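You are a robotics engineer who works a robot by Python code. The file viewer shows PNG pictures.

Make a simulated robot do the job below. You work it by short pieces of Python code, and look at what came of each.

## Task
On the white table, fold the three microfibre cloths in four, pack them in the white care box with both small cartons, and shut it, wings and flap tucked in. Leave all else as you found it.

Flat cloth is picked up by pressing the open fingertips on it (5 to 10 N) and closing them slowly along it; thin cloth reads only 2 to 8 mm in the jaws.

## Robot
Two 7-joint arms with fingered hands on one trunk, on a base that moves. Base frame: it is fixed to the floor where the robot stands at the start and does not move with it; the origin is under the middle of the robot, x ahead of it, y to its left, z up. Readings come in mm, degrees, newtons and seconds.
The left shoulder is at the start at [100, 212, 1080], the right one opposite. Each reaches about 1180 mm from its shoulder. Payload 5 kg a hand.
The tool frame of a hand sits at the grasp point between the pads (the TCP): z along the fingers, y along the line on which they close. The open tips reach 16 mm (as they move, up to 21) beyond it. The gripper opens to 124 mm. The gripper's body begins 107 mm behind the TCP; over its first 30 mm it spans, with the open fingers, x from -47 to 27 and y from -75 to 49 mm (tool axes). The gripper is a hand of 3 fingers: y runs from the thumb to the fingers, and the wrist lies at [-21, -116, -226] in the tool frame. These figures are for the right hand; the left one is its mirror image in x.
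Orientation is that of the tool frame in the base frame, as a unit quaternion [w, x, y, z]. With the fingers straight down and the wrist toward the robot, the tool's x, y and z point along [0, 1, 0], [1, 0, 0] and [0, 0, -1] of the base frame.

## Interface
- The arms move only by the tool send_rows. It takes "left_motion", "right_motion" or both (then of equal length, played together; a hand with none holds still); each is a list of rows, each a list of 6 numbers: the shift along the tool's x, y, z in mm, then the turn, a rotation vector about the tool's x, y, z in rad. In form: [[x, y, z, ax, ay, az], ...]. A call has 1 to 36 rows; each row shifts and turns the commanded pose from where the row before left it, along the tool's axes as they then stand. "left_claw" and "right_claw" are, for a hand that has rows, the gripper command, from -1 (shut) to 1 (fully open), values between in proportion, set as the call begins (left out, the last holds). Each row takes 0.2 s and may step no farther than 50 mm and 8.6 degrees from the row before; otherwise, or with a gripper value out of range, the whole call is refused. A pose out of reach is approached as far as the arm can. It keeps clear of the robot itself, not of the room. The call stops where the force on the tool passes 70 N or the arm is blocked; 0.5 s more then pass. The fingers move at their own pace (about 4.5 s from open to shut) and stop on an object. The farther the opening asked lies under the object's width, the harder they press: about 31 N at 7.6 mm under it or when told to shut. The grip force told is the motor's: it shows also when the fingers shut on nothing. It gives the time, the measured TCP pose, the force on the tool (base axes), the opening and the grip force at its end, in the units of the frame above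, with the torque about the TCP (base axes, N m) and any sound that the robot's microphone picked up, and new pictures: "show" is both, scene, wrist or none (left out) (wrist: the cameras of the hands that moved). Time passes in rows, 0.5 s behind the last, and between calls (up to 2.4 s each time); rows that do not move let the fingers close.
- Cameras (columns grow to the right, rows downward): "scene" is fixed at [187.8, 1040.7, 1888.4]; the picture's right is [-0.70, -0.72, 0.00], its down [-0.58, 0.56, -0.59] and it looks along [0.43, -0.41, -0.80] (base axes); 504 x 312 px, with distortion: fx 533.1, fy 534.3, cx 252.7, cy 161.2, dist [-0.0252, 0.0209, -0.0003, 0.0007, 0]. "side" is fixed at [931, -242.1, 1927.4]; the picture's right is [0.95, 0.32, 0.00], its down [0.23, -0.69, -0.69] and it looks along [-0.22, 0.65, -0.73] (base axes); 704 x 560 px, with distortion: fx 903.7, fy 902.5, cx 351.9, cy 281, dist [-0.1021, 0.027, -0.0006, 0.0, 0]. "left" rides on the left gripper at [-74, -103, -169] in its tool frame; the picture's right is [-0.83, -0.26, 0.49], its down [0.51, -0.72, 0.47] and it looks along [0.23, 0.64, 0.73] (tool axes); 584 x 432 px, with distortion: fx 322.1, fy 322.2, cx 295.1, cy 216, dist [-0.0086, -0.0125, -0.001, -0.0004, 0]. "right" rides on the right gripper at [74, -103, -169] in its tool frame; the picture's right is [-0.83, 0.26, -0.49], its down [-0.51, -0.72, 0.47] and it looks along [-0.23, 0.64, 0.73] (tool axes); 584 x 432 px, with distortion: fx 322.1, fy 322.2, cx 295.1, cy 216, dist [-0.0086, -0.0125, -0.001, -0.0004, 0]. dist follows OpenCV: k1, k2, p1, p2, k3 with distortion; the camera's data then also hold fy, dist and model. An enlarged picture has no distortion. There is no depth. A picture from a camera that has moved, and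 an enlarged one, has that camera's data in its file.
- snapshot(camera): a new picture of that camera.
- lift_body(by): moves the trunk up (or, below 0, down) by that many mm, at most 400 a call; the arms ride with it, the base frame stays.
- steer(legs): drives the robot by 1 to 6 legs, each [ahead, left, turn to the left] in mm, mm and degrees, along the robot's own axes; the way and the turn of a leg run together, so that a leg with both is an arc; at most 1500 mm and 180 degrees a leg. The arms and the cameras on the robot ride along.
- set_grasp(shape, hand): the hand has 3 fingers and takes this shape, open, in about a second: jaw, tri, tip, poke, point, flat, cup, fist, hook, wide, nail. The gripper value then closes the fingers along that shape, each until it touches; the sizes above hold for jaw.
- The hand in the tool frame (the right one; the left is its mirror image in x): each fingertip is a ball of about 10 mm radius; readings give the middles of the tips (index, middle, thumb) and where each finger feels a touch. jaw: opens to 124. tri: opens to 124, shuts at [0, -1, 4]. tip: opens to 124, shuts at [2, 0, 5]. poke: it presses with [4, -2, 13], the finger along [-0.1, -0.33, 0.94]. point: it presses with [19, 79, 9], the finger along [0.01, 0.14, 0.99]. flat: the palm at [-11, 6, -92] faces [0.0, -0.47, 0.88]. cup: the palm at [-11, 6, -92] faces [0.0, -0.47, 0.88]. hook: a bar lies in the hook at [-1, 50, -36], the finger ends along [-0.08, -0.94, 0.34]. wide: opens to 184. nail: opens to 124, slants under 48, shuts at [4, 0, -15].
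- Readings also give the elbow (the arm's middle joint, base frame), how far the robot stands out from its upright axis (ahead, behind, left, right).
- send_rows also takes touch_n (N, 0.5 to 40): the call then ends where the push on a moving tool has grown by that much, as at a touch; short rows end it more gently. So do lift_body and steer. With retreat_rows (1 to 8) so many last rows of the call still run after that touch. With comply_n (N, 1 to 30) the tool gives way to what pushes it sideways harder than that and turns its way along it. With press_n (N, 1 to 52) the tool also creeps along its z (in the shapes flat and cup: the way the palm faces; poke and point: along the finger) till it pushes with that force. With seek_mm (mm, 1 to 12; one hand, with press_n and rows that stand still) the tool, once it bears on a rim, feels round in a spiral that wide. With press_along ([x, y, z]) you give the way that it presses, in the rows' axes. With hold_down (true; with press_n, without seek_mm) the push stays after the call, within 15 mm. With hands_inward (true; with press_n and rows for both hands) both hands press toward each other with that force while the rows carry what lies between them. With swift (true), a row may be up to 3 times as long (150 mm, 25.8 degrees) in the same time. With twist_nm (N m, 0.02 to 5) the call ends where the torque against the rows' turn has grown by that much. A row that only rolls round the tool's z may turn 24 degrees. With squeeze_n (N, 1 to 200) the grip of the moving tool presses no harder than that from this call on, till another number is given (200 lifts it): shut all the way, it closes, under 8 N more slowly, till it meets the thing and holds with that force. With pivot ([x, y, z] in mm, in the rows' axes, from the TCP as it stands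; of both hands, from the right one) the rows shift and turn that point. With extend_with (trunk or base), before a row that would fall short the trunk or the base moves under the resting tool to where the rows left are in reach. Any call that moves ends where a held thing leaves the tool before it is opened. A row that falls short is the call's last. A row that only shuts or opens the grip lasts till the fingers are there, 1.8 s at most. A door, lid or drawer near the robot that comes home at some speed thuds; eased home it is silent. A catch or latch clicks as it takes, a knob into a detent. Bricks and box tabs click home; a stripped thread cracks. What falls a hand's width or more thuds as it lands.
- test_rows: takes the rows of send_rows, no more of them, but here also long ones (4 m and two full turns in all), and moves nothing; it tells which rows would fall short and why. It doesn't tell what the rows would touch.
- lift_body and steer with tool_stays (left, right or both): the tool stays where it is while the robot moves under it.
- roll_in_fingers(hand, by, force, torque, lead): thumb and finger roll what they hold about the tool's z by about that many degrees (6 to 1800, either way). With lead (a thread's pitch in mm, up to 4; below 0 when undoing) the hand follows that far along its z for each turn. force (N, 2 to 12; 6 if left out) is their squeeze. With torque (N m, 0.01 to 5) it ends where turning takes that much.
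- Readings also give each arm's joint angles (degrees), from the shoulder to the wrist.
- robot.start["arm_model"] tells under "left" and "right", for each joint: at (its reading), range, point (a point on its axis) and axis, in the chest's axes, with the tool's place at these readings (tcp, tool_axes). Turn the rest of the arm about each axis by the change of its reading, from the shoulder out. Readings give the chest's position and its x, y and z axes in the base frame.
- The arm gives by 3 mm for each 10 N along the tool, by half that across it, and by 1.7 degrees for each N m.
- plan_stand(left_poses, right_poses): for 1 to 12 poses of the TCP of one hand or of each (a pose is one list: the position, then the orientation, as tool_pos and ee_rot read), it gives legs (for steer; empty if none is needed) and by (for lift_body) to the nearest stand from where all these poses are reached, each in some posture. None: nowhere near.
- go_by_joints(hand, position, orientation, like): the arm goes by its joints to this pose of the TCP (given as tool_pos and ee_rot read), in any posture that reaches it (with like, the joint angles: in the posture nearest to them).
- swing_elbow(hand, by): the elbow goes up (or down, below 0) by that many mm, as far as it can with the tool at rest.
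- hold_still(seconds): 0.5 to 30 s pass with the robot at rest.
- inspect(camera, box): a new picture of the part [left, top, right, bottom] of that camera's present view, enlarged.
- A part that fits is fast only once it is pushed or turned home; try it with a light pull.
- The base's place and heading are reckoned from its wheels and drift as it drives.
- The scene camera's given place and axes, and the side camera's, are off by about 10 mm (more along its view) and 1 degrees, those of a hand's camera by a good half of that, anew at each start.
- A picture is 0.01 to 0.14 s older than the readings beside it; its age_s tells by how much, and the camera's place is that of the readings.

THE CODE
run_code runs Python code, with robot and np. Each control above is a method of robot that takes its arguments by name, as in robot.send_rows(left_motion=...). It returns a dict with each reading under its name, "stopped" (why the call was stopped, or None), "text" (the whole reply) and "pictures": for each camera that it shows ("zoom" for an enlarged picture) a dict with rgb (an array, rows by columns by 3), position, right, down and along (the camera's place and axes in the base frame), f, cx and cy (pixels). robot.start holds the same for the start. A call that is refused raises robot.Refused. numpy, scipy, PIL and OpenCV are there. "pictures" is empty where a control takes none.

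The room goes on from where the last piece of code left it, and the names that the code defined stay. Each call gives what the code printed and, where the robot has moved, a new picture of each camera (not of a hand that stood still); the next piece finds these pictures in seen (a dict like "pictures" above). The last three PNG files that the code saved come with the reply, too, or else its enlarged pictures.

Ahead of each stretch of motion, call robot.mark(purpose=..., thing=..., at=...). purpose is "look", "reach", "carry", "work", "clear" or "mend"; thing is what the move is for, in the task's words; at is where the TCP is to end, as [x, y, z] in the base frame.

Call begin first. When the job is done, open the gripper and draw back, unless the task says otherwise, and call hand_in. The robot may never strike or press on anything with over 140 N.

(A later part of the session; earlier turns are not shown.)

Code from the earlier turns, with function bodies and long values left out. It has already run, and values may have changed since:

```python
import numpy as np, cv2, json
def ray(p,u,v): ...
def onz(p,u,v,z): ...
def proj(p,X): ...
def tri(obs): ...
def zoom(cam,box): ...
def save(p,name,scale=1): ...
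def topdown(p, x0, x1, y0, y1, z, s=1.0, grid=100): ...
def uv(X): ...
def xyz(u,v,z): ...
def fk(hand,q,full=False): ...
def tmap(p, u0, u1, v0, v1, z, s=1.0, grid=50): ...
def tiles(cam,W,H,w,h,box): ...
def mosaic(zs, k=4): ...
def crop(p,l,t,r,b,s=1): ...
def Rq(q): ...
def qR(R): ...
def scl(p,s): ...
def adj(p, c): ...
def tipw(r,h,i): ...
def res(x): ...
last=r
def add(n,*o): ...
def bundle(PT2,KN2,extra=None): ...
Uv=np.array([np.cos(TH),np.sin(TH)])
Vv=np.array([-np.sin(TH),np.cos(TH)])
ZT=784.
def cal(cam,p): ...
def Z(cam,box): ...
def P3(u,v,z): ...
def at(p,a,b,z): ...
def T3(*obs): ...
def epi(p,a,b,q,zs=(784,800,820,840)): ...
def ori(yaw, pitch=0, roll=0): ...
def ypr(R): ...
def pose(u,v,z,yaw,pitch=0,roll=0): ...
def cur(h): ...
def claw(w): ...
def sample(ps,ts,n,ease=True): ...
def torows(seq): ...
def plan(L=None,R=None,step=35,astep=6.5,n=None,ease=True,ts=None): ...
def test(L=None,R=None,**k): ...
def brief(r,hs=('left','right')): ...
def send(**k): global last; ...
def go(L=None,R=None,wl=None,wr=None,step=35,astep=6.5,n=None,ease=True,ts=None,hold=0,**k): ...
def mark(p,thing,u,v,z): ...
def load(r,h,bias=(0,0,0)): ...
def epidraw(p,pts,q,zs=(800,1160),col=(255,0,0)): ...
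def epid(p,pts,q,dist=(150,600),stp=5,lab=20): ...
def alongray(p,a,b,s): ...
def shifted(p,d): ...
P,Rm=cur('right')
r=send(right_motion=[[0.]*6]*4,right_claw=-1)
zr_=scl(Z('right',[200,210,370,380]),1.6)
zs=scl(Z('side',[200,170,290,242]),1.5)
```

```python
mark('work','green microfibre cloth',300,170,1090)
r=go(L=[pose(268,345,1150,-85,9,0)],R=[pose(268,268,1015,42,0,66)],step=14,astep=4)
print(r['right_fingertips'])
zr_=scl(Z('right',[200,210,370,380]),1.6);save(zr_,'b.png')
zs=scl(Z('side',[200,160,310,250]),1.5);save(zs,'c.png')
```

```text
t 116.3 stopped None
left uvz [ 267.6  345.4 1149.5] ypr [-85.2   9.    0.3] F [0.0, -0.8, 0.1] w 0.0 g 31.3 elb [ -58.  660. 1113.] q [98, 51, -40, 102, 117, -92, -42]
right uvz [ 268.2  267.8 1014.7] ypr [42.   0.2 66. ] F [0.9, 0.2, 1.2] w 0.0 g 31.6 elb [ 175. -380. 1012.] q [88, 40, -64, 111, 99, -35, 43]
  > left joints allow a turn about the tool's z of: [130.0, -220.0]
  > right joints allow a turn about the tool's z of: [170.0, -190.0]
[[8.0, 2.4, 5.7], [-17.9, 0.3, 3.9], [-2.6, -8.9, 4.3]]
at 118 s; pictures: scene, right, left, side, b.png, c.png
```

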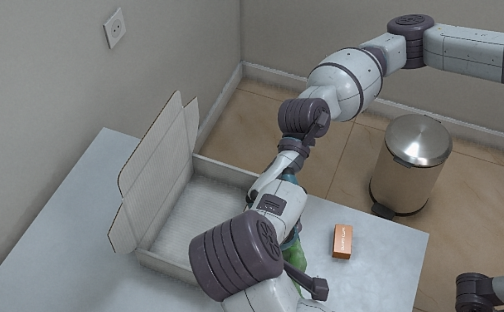

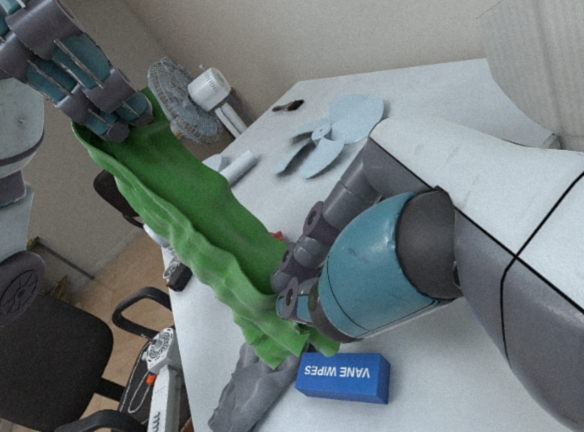

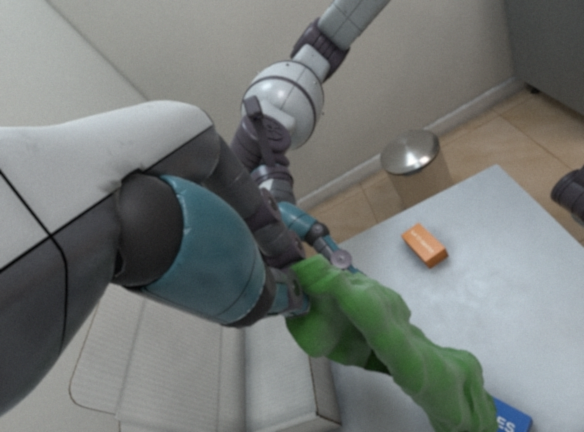

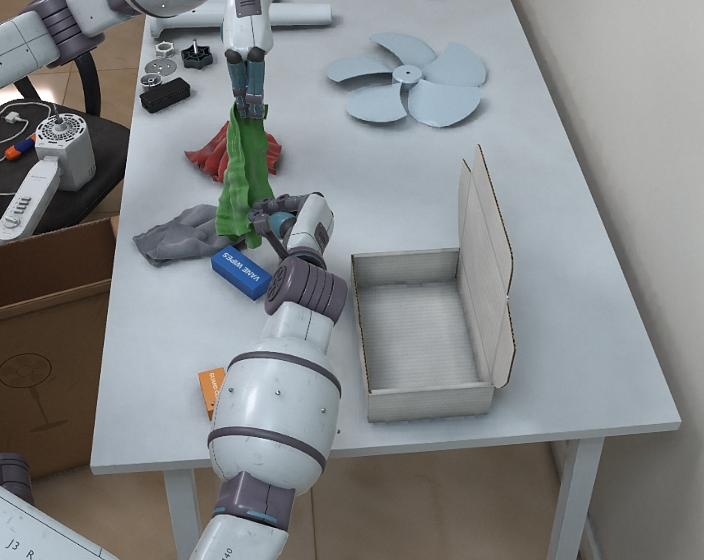

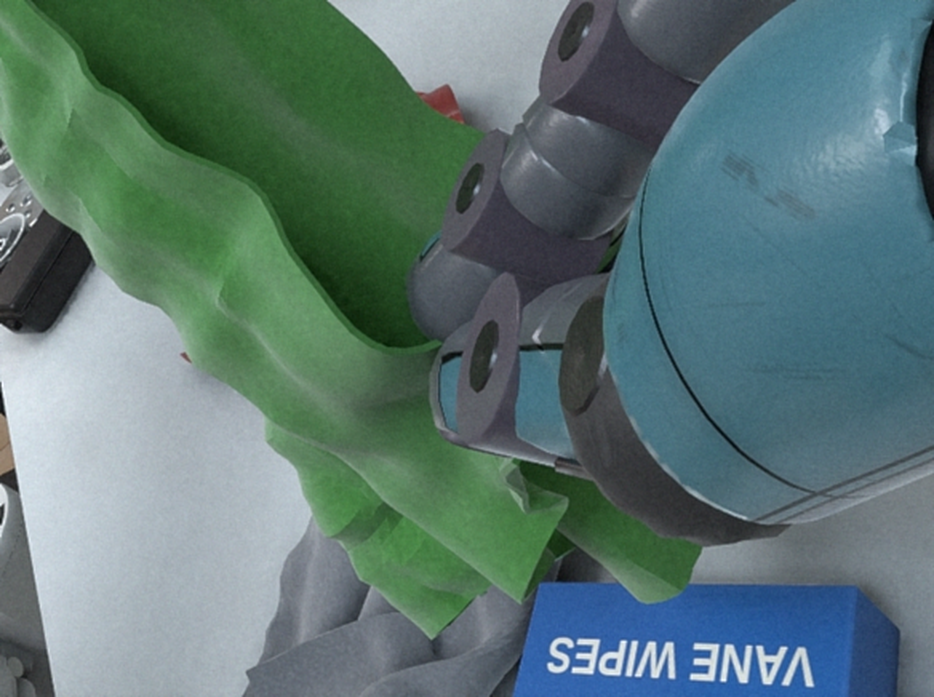

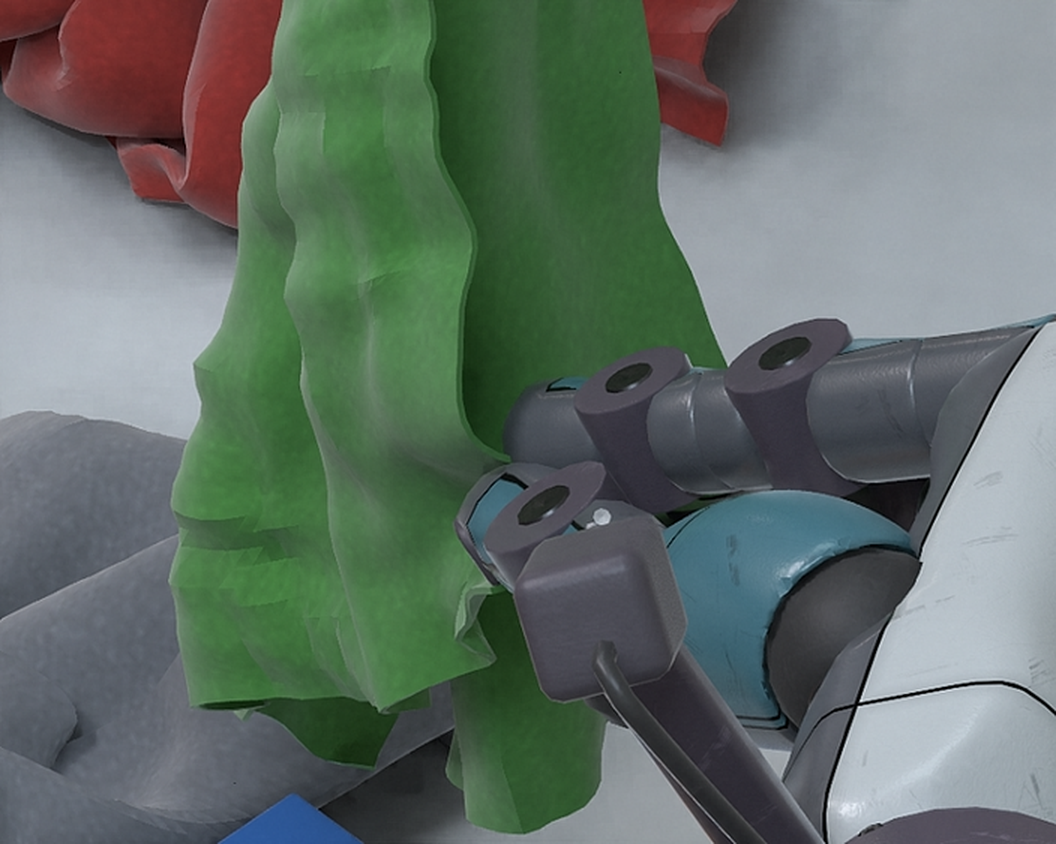

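```python
mark('work','green microfibre cloth',380,430,1085)
Lw=[pose(305,455,1120,-35,4,-6),pose(345,590,1085,12,0,-12)]
Rw=[pose(330,320,1055,28,0,40),pose(380,426,1085,12,0,12)]
rows,seqs=plan(Lw,Rw,step=25,astep=5.5)
print([round(np.linalg.norm(a[0]-b[0])) for a,b in zip(seqs['left'],seqs['right'])])
t=test(Lw,Rw,step=25,astep=5.5)
r=go(Lw,Rw,step=25,astep=5.5,hold=2)
zr_=scl(Z('right',[0,100,380,432]),1.8);save(zr_,'a.png')
zl_=scl(Z('left',[204,100,584,432]),1.8);save(zl_,'b.png')
zs=scl(Z('side',[230,20,420,240]),1.5);save(zs,'c.png')
```

```text
[156, 155, 155, 154, 152, 151, 150, 149, 149, 150, 150, 151, 152, 153, 154, 155, 156, 158, 160, 162, 164, 165, 167, 167, 168]
24 rows: every row is in reach
left fingertips at the last pose, as now bent (base frame): [[428.0, 968.0, 1082.0], [420.0, 984.0, 1077.0], [412.0, 969.0, 1080.0]]
right fingertips at the last pose, as now bent (base frame): [[516.0, 846.0, 1082.0], [529.0, 824.0, 1077.0], [513.0, 832.0, 1080.0]]
t 123.1 stopped None
left uvz [ 344.9  589.3 1085.6] ypr [ 12.3   0.  -12.2] F [0.0, -0.2, 0.5] w 0.0 g 31.0 elb [-188.  714. 1143.] q [94, 69, -46, 101, 76, -74, 32]
right uvz [ 379.9  425.9 1084.9] ypr [11.8 -0.2 12.2] F [0.1, -0.3, 0.1] w 0.0 g 31.5 elb [ 267. -103. 1237.] q [123, 8, -82, 89, 58, -82, 85]
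  > left_mean force: [0.1, -0.68, 0.19]
  > right_mean force: [0.16, -0.31, 0.26]
  > left joints allow a turn about the tool's z of: [180.0, -160.0]
  > right joints allow a turn about the tool's z of: [120.0, -170.0]
at 126 s; pictures: scene, right, left, side, a.png, b.png, c.png
```

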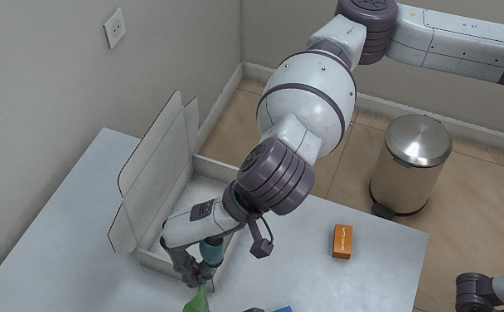

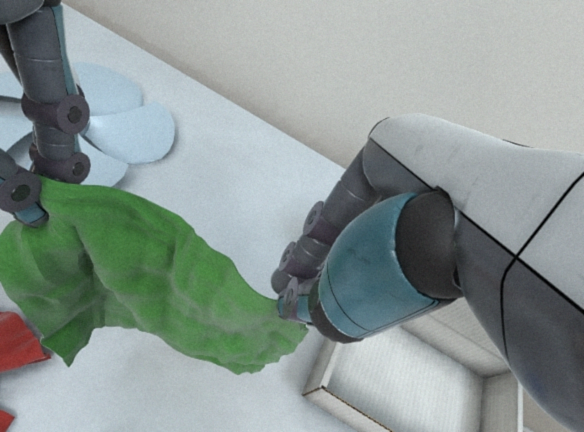

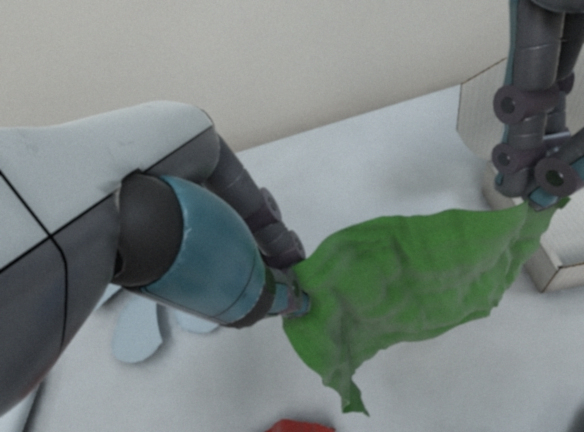

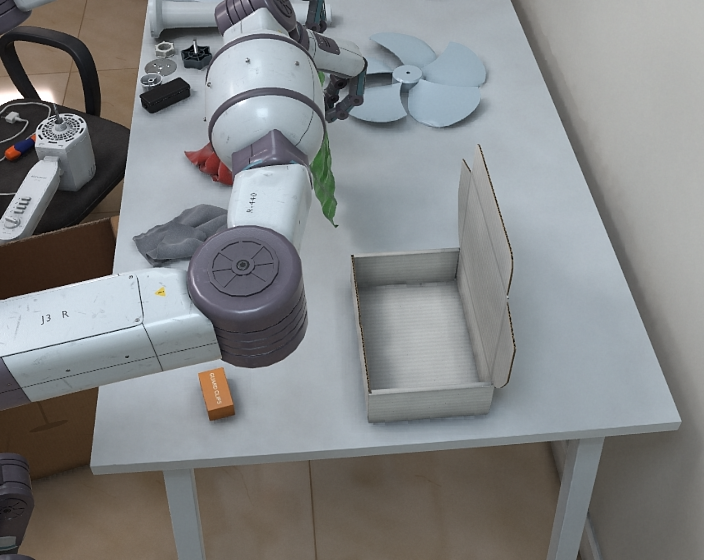

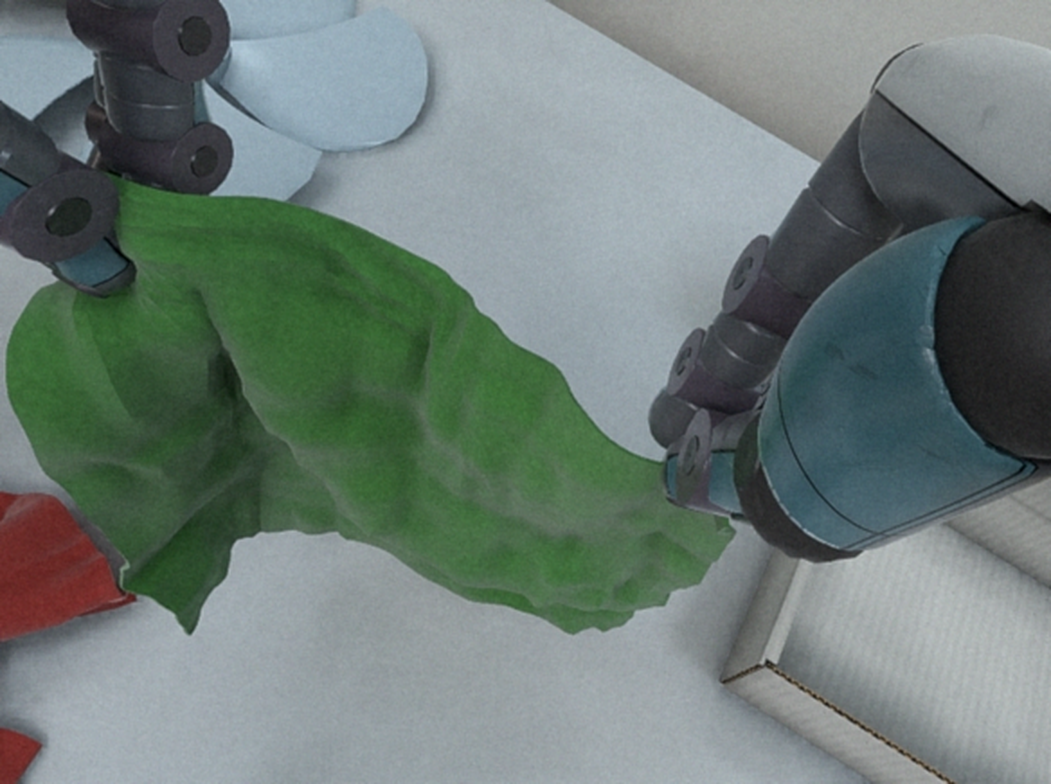

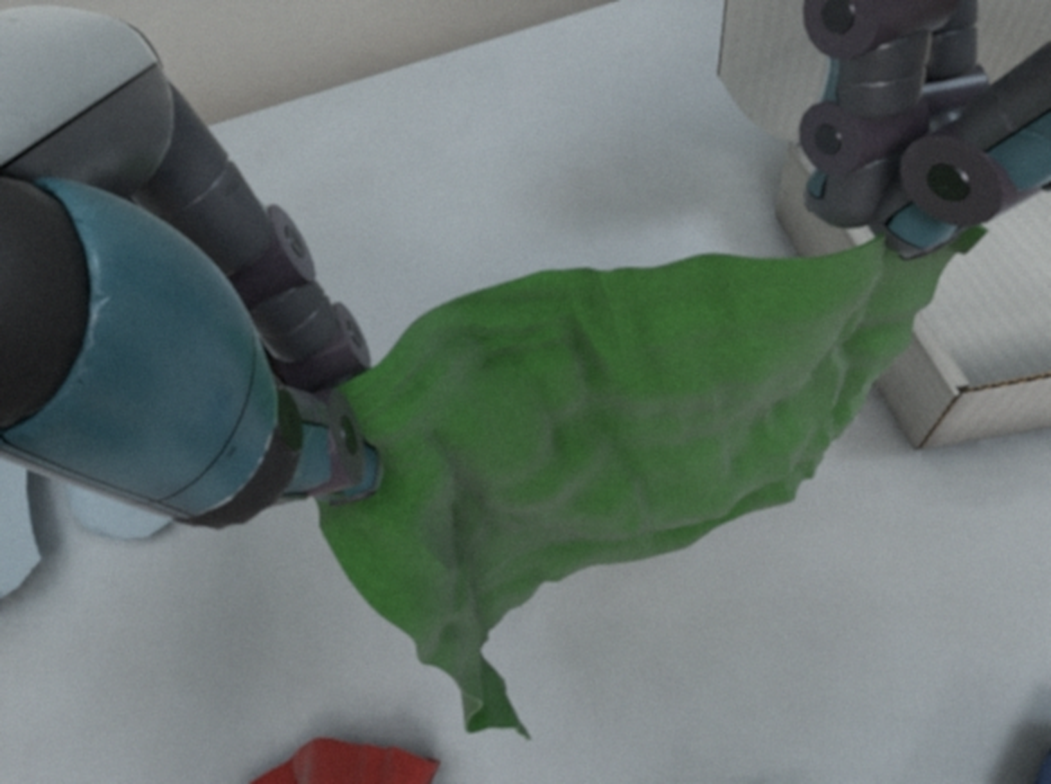

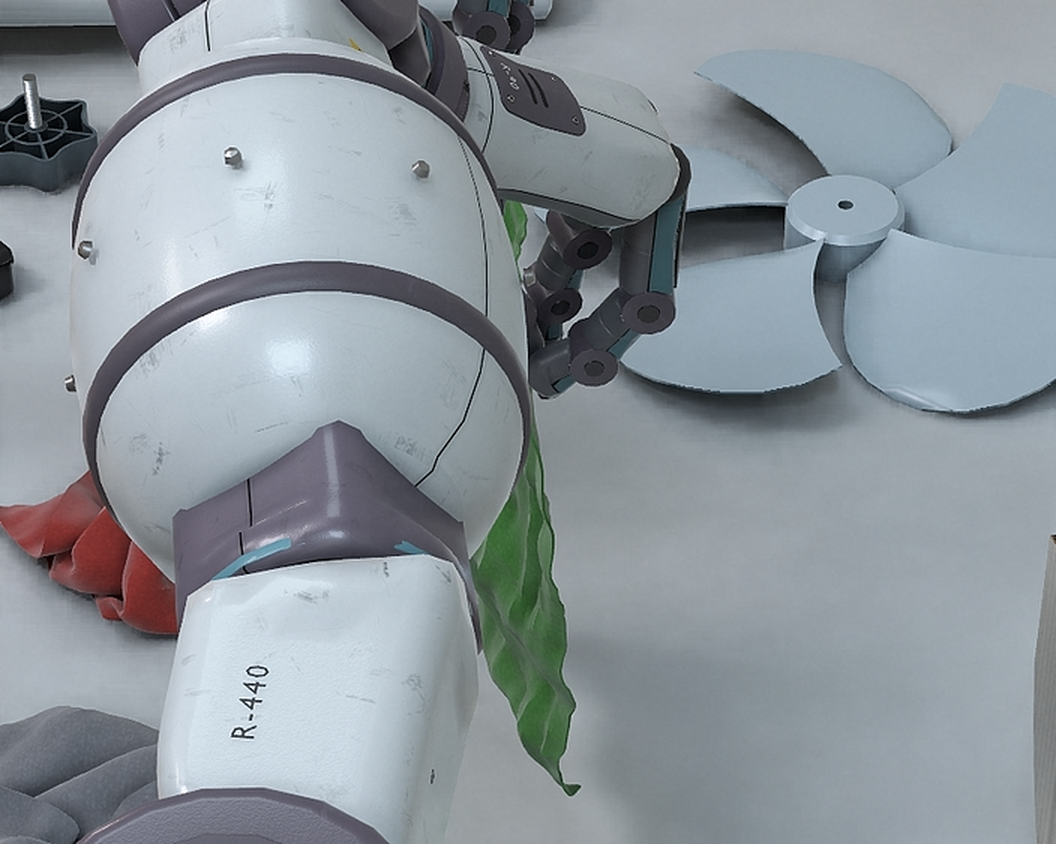

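```python
print('G3',T3((zr_,190,633),(zl_,529,738)),T3((zr_,122,590),(zl_,467,731)))
print('G1 tip',T3((zr_,735,530),(zl_,985,230)))
print('G2?',T3((zs,578,790),(zr_,573,633)),T3((zs,578,790),(zl_,793,500)))
pts=[(540,272),(720,255),(420,318),(793,500),(690,545),(550,582)]
save(epid(zl_,pts,zr_,(180,520),5,40),'a.png')
save(epid(zs,[(578,790),(565,790),(575,700)],zl_,(1450,1700),5,40),'b.png')
```

```text
G3 (array([290. , 574.9, 840.4]), [1.3, 1.3]) (array([290. , 596.7, 880.6]), [3.0, 3.0])
G1 tip (array([ 371.1,  408.3, 1064.6]), [4.0, 4.0])
G2? (array([386.7, 423.5, 829.1]), [9.7, 9.7]) (array([389.6, 420.7, 832.5]), [6.6, 6.6])
at 126 s; pictures: a.png, b.png
```

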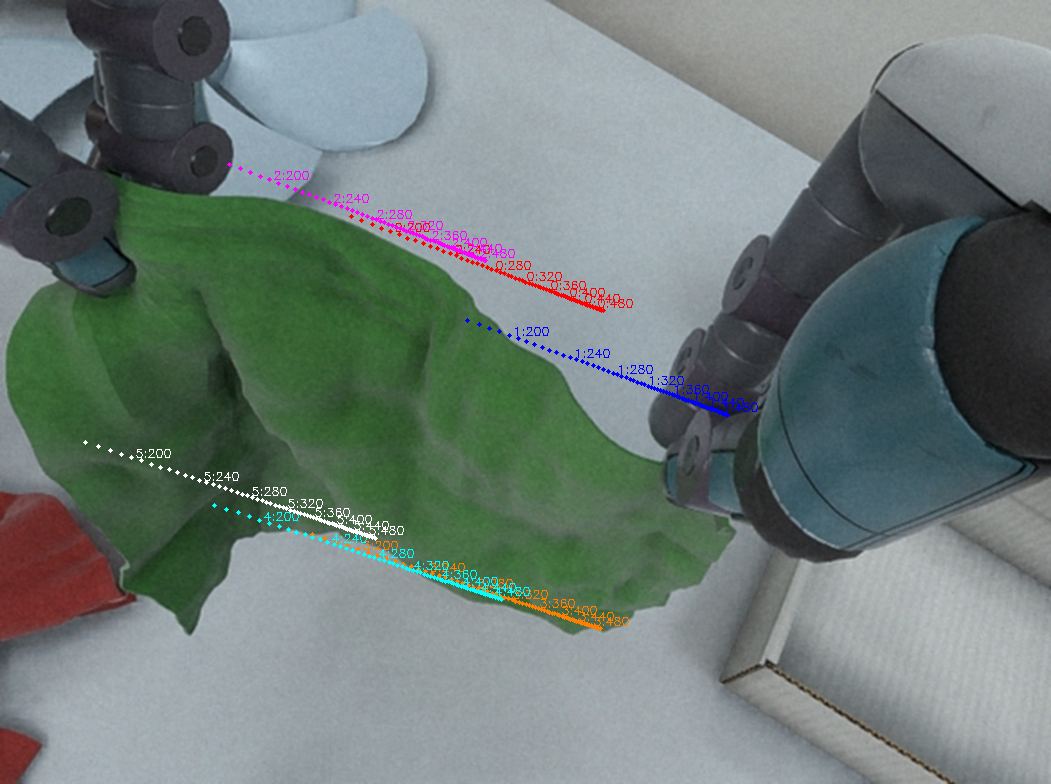

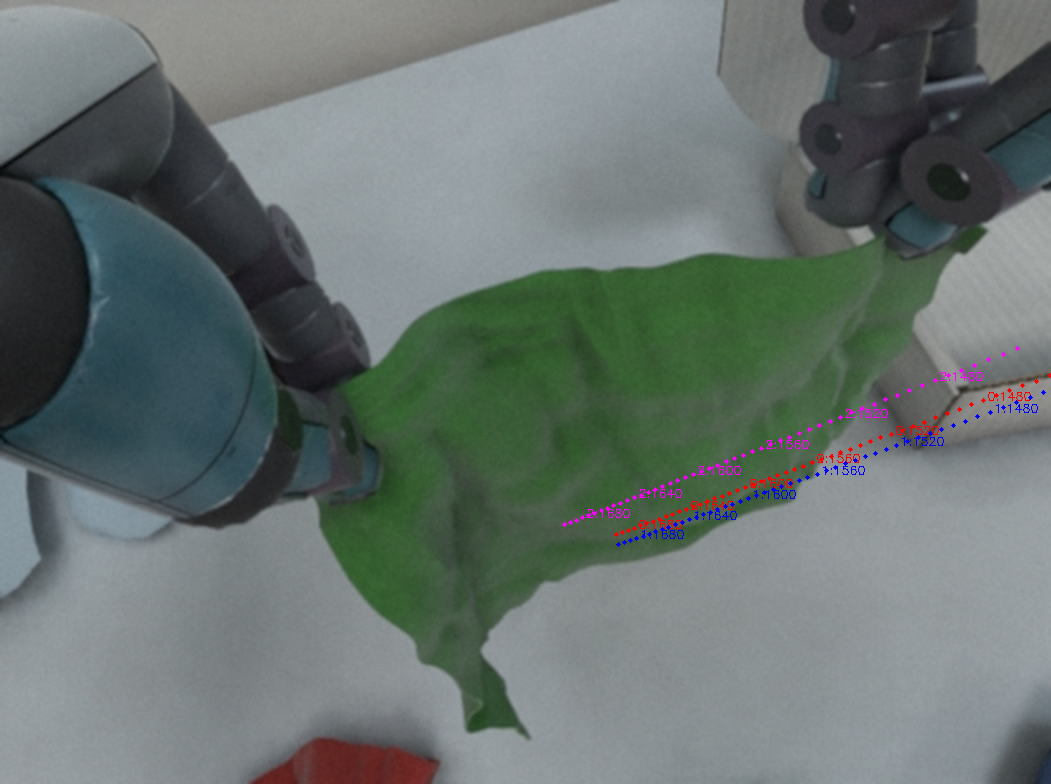

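```python
def pair(c,ang,half,z,pitch=0,roll=12,dyaw=0,dl=(0,0,0),dr=(0,0,0)):
    d=np.array([np.cos(np.radians(ang)),np.sin(np.radians(ang))]);n=np.array([-d[1],d[0]]);c=np.array(c,float)
    a=c+n*(half+dl[1])+d*dl[0];b=c-n*(half-dr[1])+d*dr[0]
    return pose(a[0],a[1],z+dl[2],ang-dyaw,pitch,-roll),pose(b[0],b[1],z+dr[2],ang+dyaw,pitch,roll)
def gopair(ps,**k): return go([p[0] for p in ps],[p[1] for p in ps],**k)
def testpair(ps,**k): return test([p[0] for p in ps],[p[1] for p in ps],**k)
mark('work','green microfibre cloth',406,428,1050)
r=gopair([pair((378,515),18,92,1050)],step=12,hold=2)
zr_=scl(Z('right',[0,100,380,432]),1.8);save(zr_,'a.png')
zl_=scl(Z('left',[204,100,584,432]),1.8);save(zl_,'b.png')
```

```text
t 128.2 stopped None
left uvz [ 348.7  602.7 1049.5] ypr [ 17.8  -0.2 -11.9] F [0.0, -0.9, -0.2] w 0.0 g 31.1 elb [-197.  716. 1138.] q [92, 70, -48, 101, 72, -71, 38]
right uvz [ 406.6  427.2 1049.9] ypr [17.9 -0.1 11.7] F [0.1, -0.5, 0.5] w 0.0 g 31.3 elb [ 269. -110. 1218.] q [121, 9, -84, 86, 59, -74, 77]
  > left_mean force: [-0.06, -0.81, -0.3]
  > right_mean force: [0.43, -0.23, 0.4]
  > left joints allow a turn about the tool's z of: [180.0, -160.0]
  > right joints allow a turn about the tool's z of: [110.0, -140.0]
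at 129 s; pictures: scene, right, left, side, a.png, b.png
```

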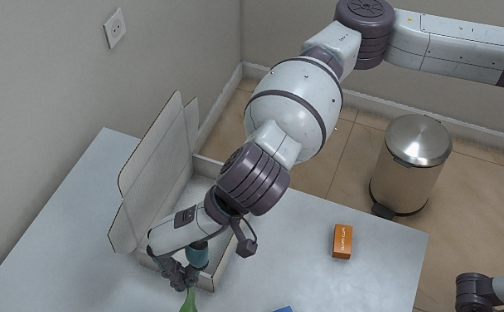

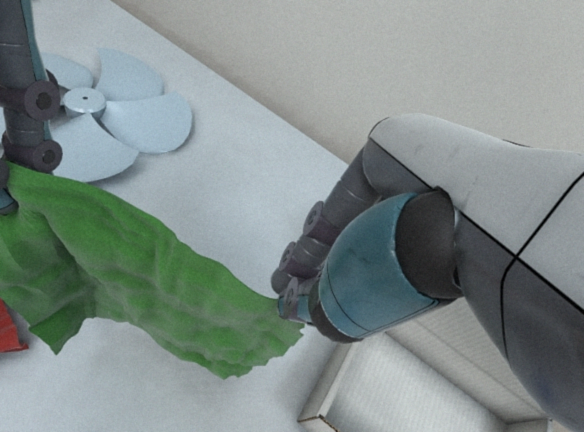

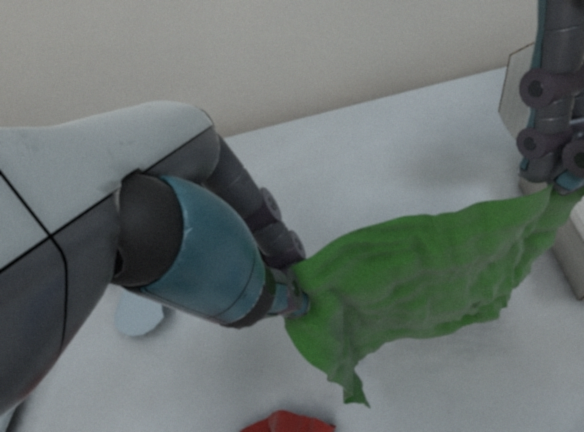

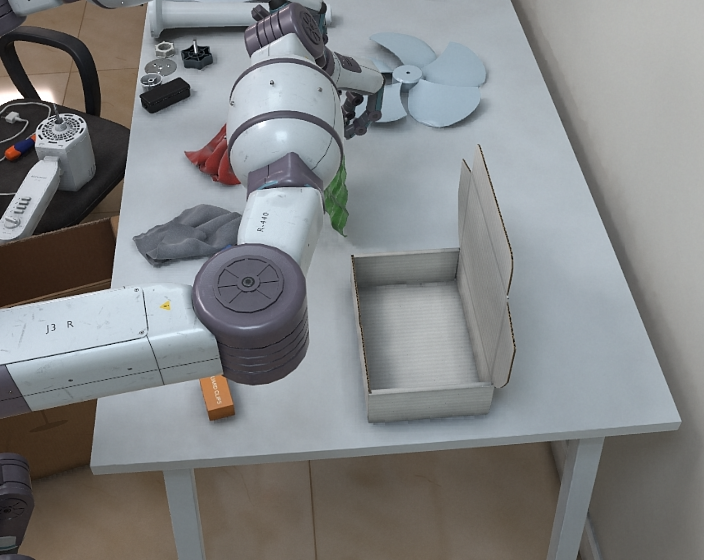

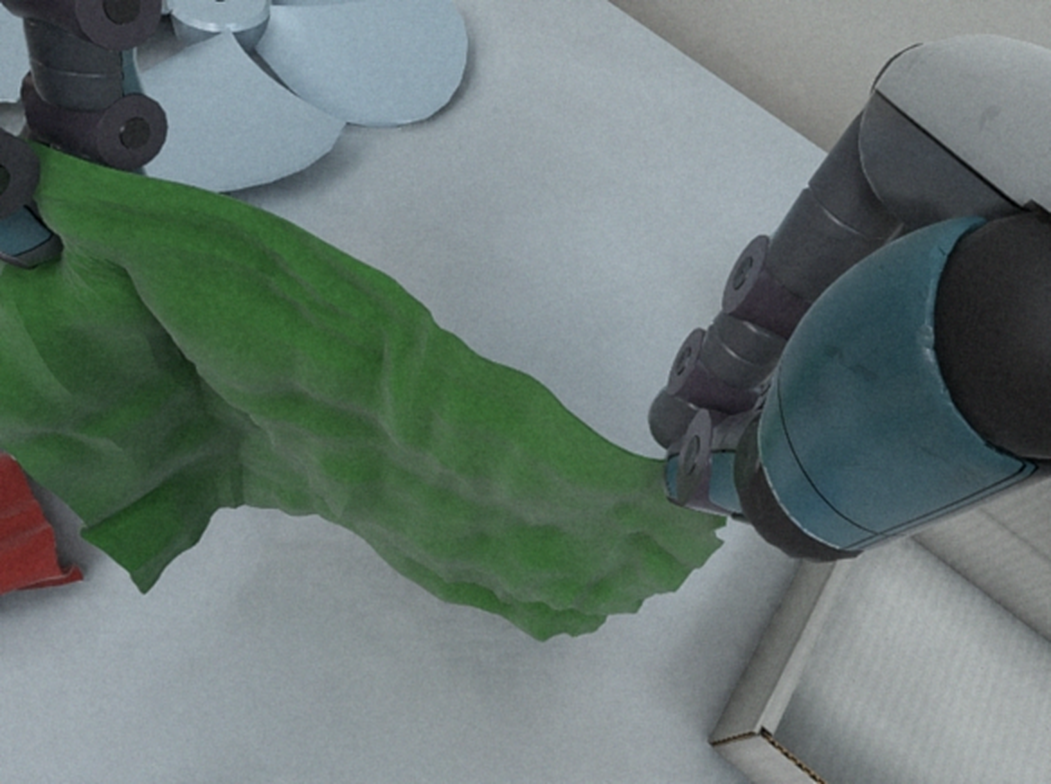

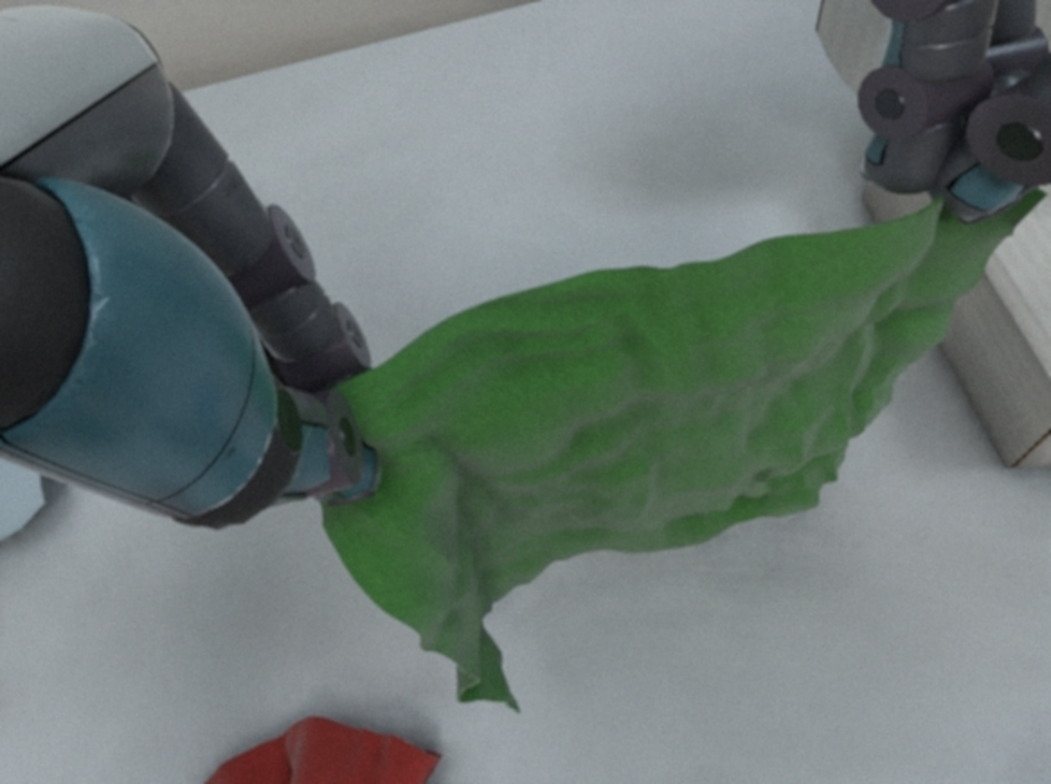

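```python
def pair2(c,ang,half,z,pitch=0,yl=0,yr=0,rl=12,rr=12,dl=(0,0,0),dr=(0,0,0)):
    d=np.array([np.cos(np.radians(ang)),np.sin(np.radians(ang))]);n=np.array([-d[1],d[0]]);c=np.array(c,float)
    a=c+n*(half+dl[1])+d*dl[0];b=c-n*(half-dr[1])+d*dr[0]
    return pose(a[0],a[1],z+dl[2],ang+yl,pitch,-rl),pose(b[0],b[1],z+dr[2],ang+yr,pitch,rr)
r=gopair([pair2((380,516),18,97,1047,0,-30,0,12,12)],step=12,astep=5,hold=2)
zr_=scl(Z('right',[0,100,380,432]),1.8);save(zr_,'a.png')
zl_=scl(Z('left',[204,100,584,432]),1.8);save(zl_,'b.png')
```

```text
t 131.5 stopped None
left uvz [ 350.8  608.5 1047.4] ypr [-11.8   0.2 -11.9] F [0.2, -0.9, -0.2] w 0.0 g 31.1 elb [-171.  708. 1125.] q [92, 66, -45, 90, 92, -73, -2]
right uvz [ 410.   423.9 1046.8] ypr [18.  -0.1 12.3] F [0.3, -0.3, 0.0] w 0.0 g 30.9 elb [ 269. -115. 1214.] q [120, 9, -84, 86, 58, -74, 77]
  > left_mean force: [0.0, -0.74, -0.2]
  > right_mean force: [0.3, -0.22, 0.07]
  > left joints allow a turn about the tool's z of: [90.0, -190.0]
  > right joints allow a turn about the tool's z of: [110.0, -140.0]
at 132 s; pictures: scene, right, left, side, a.png, b.png
```

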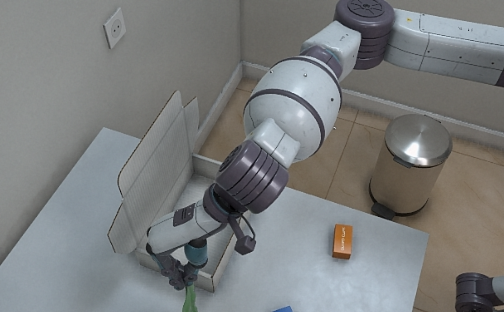

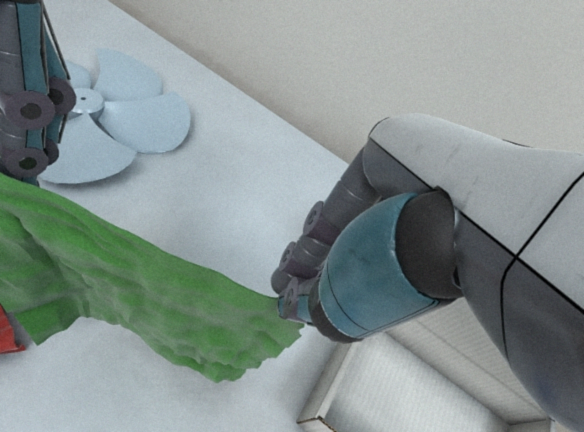

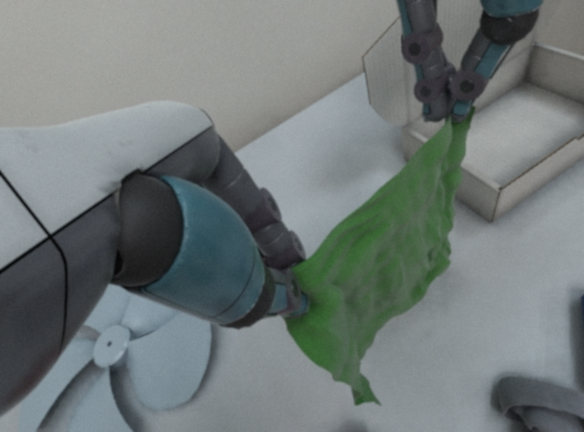

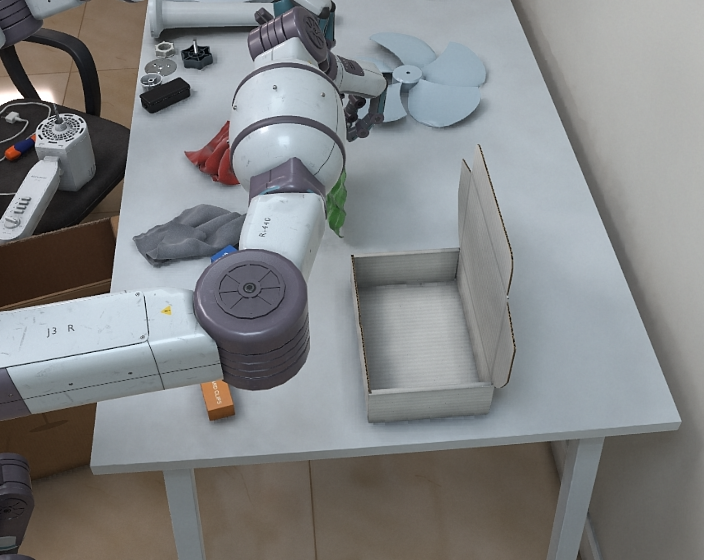

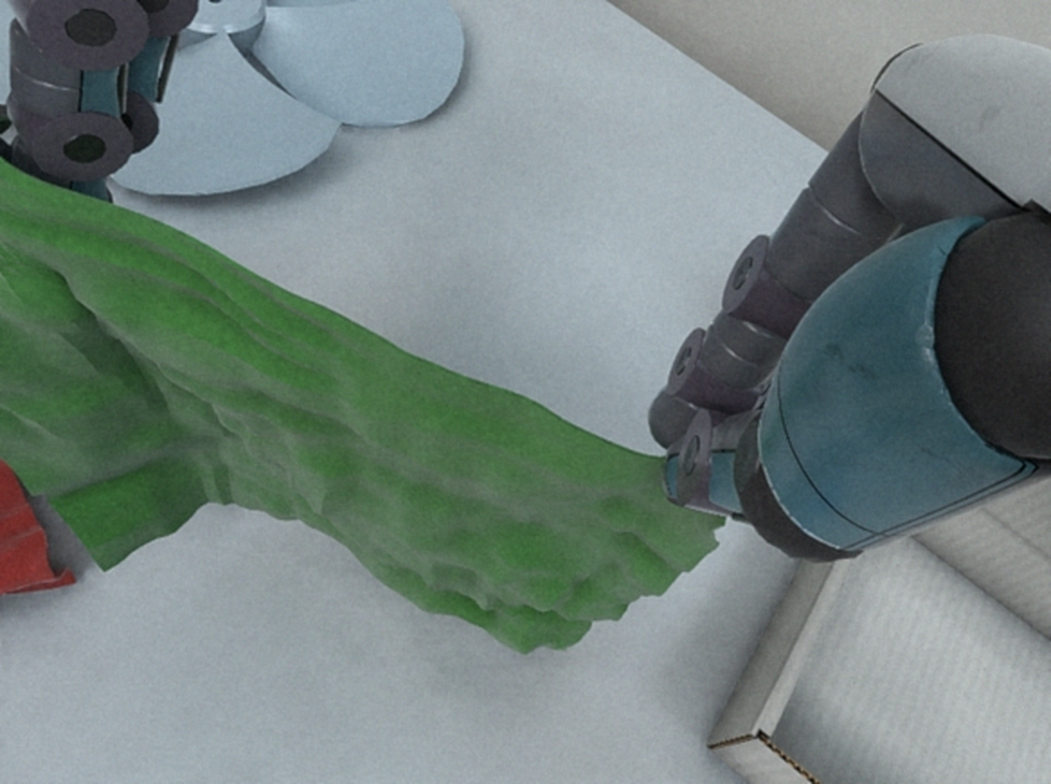

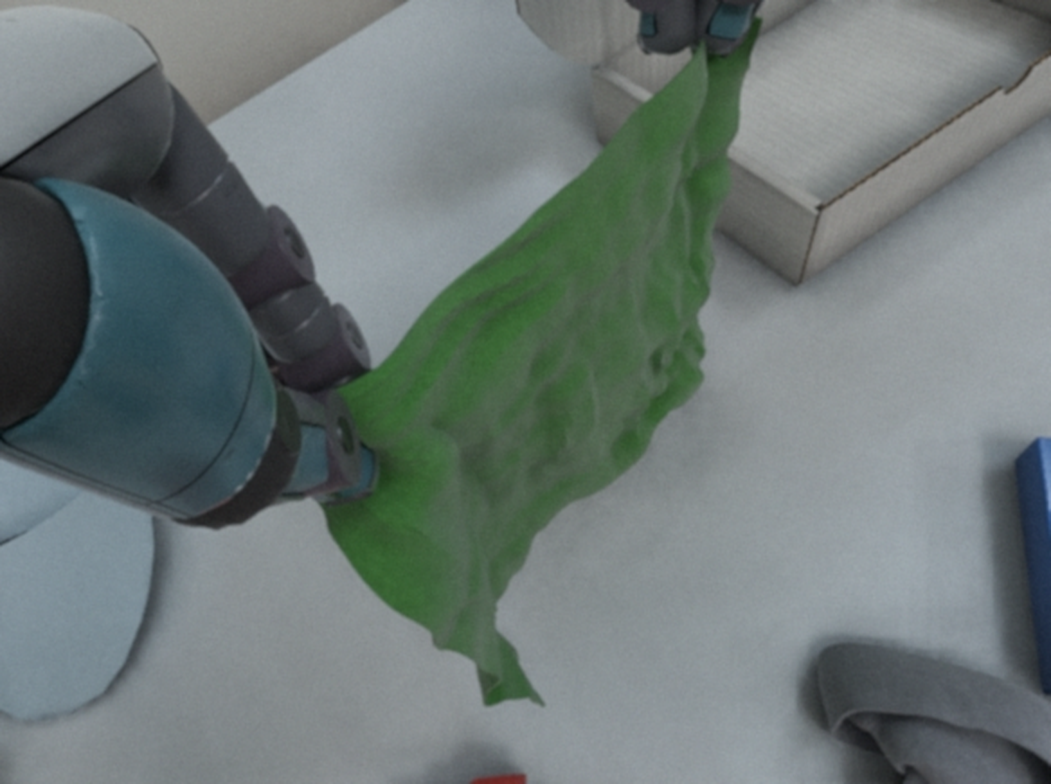

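```python
C0=np.array([380.,516.]);ANG=18;Dv=np.array([np.cos(np.radians(ANG)),np.sin(np.radians(ANG))])
def st_(s,h,pitch=0,yl=-30,half=97,**k): return pair2(C0+s*Dv,ANG,half,ZT+h,pitch,yl,0,**k)
ps=[st_(35,243),st_(80,212,0,-26),st_(130,172,0,-20),st_(175,135,0,-15)]
mark('work','green microfibre cloth',576,478,919)
t=testpair(ps,step=14)
r=gopair(ps,step=14,hold=1)
zr_=scl(Z('right',[0,130,380,432]),1.8);save(zr_,'a.png')
zl_=scl(Z('left',[204,130,584,432]),1.8);save(zl_,'b.png')
zs=scl(Z('side',[260,110,440,260]),1.5);save(zs,'c.png')
```

```text
21 rows: every row is in reach
left fingertips at the last pose, as now bent (base frame): [[553.0, 1102.0, 916.0], [548.0, 1119.0, 909.0], [538.0, 1106.0, 913.0]]
right fingertips at the last pose, as now bent (base frame): [[673.0, 973.0, 916.0], [689.0, 953.0, 913.0], [672.0, 958.0, 915.0]]
t 136.7 stopped None
left uvz [515.  661.9 918.4] ypr [  2.8  -0.3 -11.8] F [-0.2, -0.7, 0.0] w 0.0 g 30.8 elb [ -35.  637. 1084.] q [96, 47, -51, 59, 78, -63, -3]
right uvz [576.9 477.9 919.3] ypr [18.1  0.2 11.8] F [0.3, -0.1, 0.4] w 0.0 g 31.3 elb [ 233.   15. 1148.] q [112, -7, -84, 42, 60, -55, 52]
  > left joints allow a turn about the tool's z of: [40.0, -120.0]
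  > right joints allow a turn about the tool's z of: [30.0, -50.0]
at 137 s; pictures: scene, right, left, side, a.png, b.png, c.png
```

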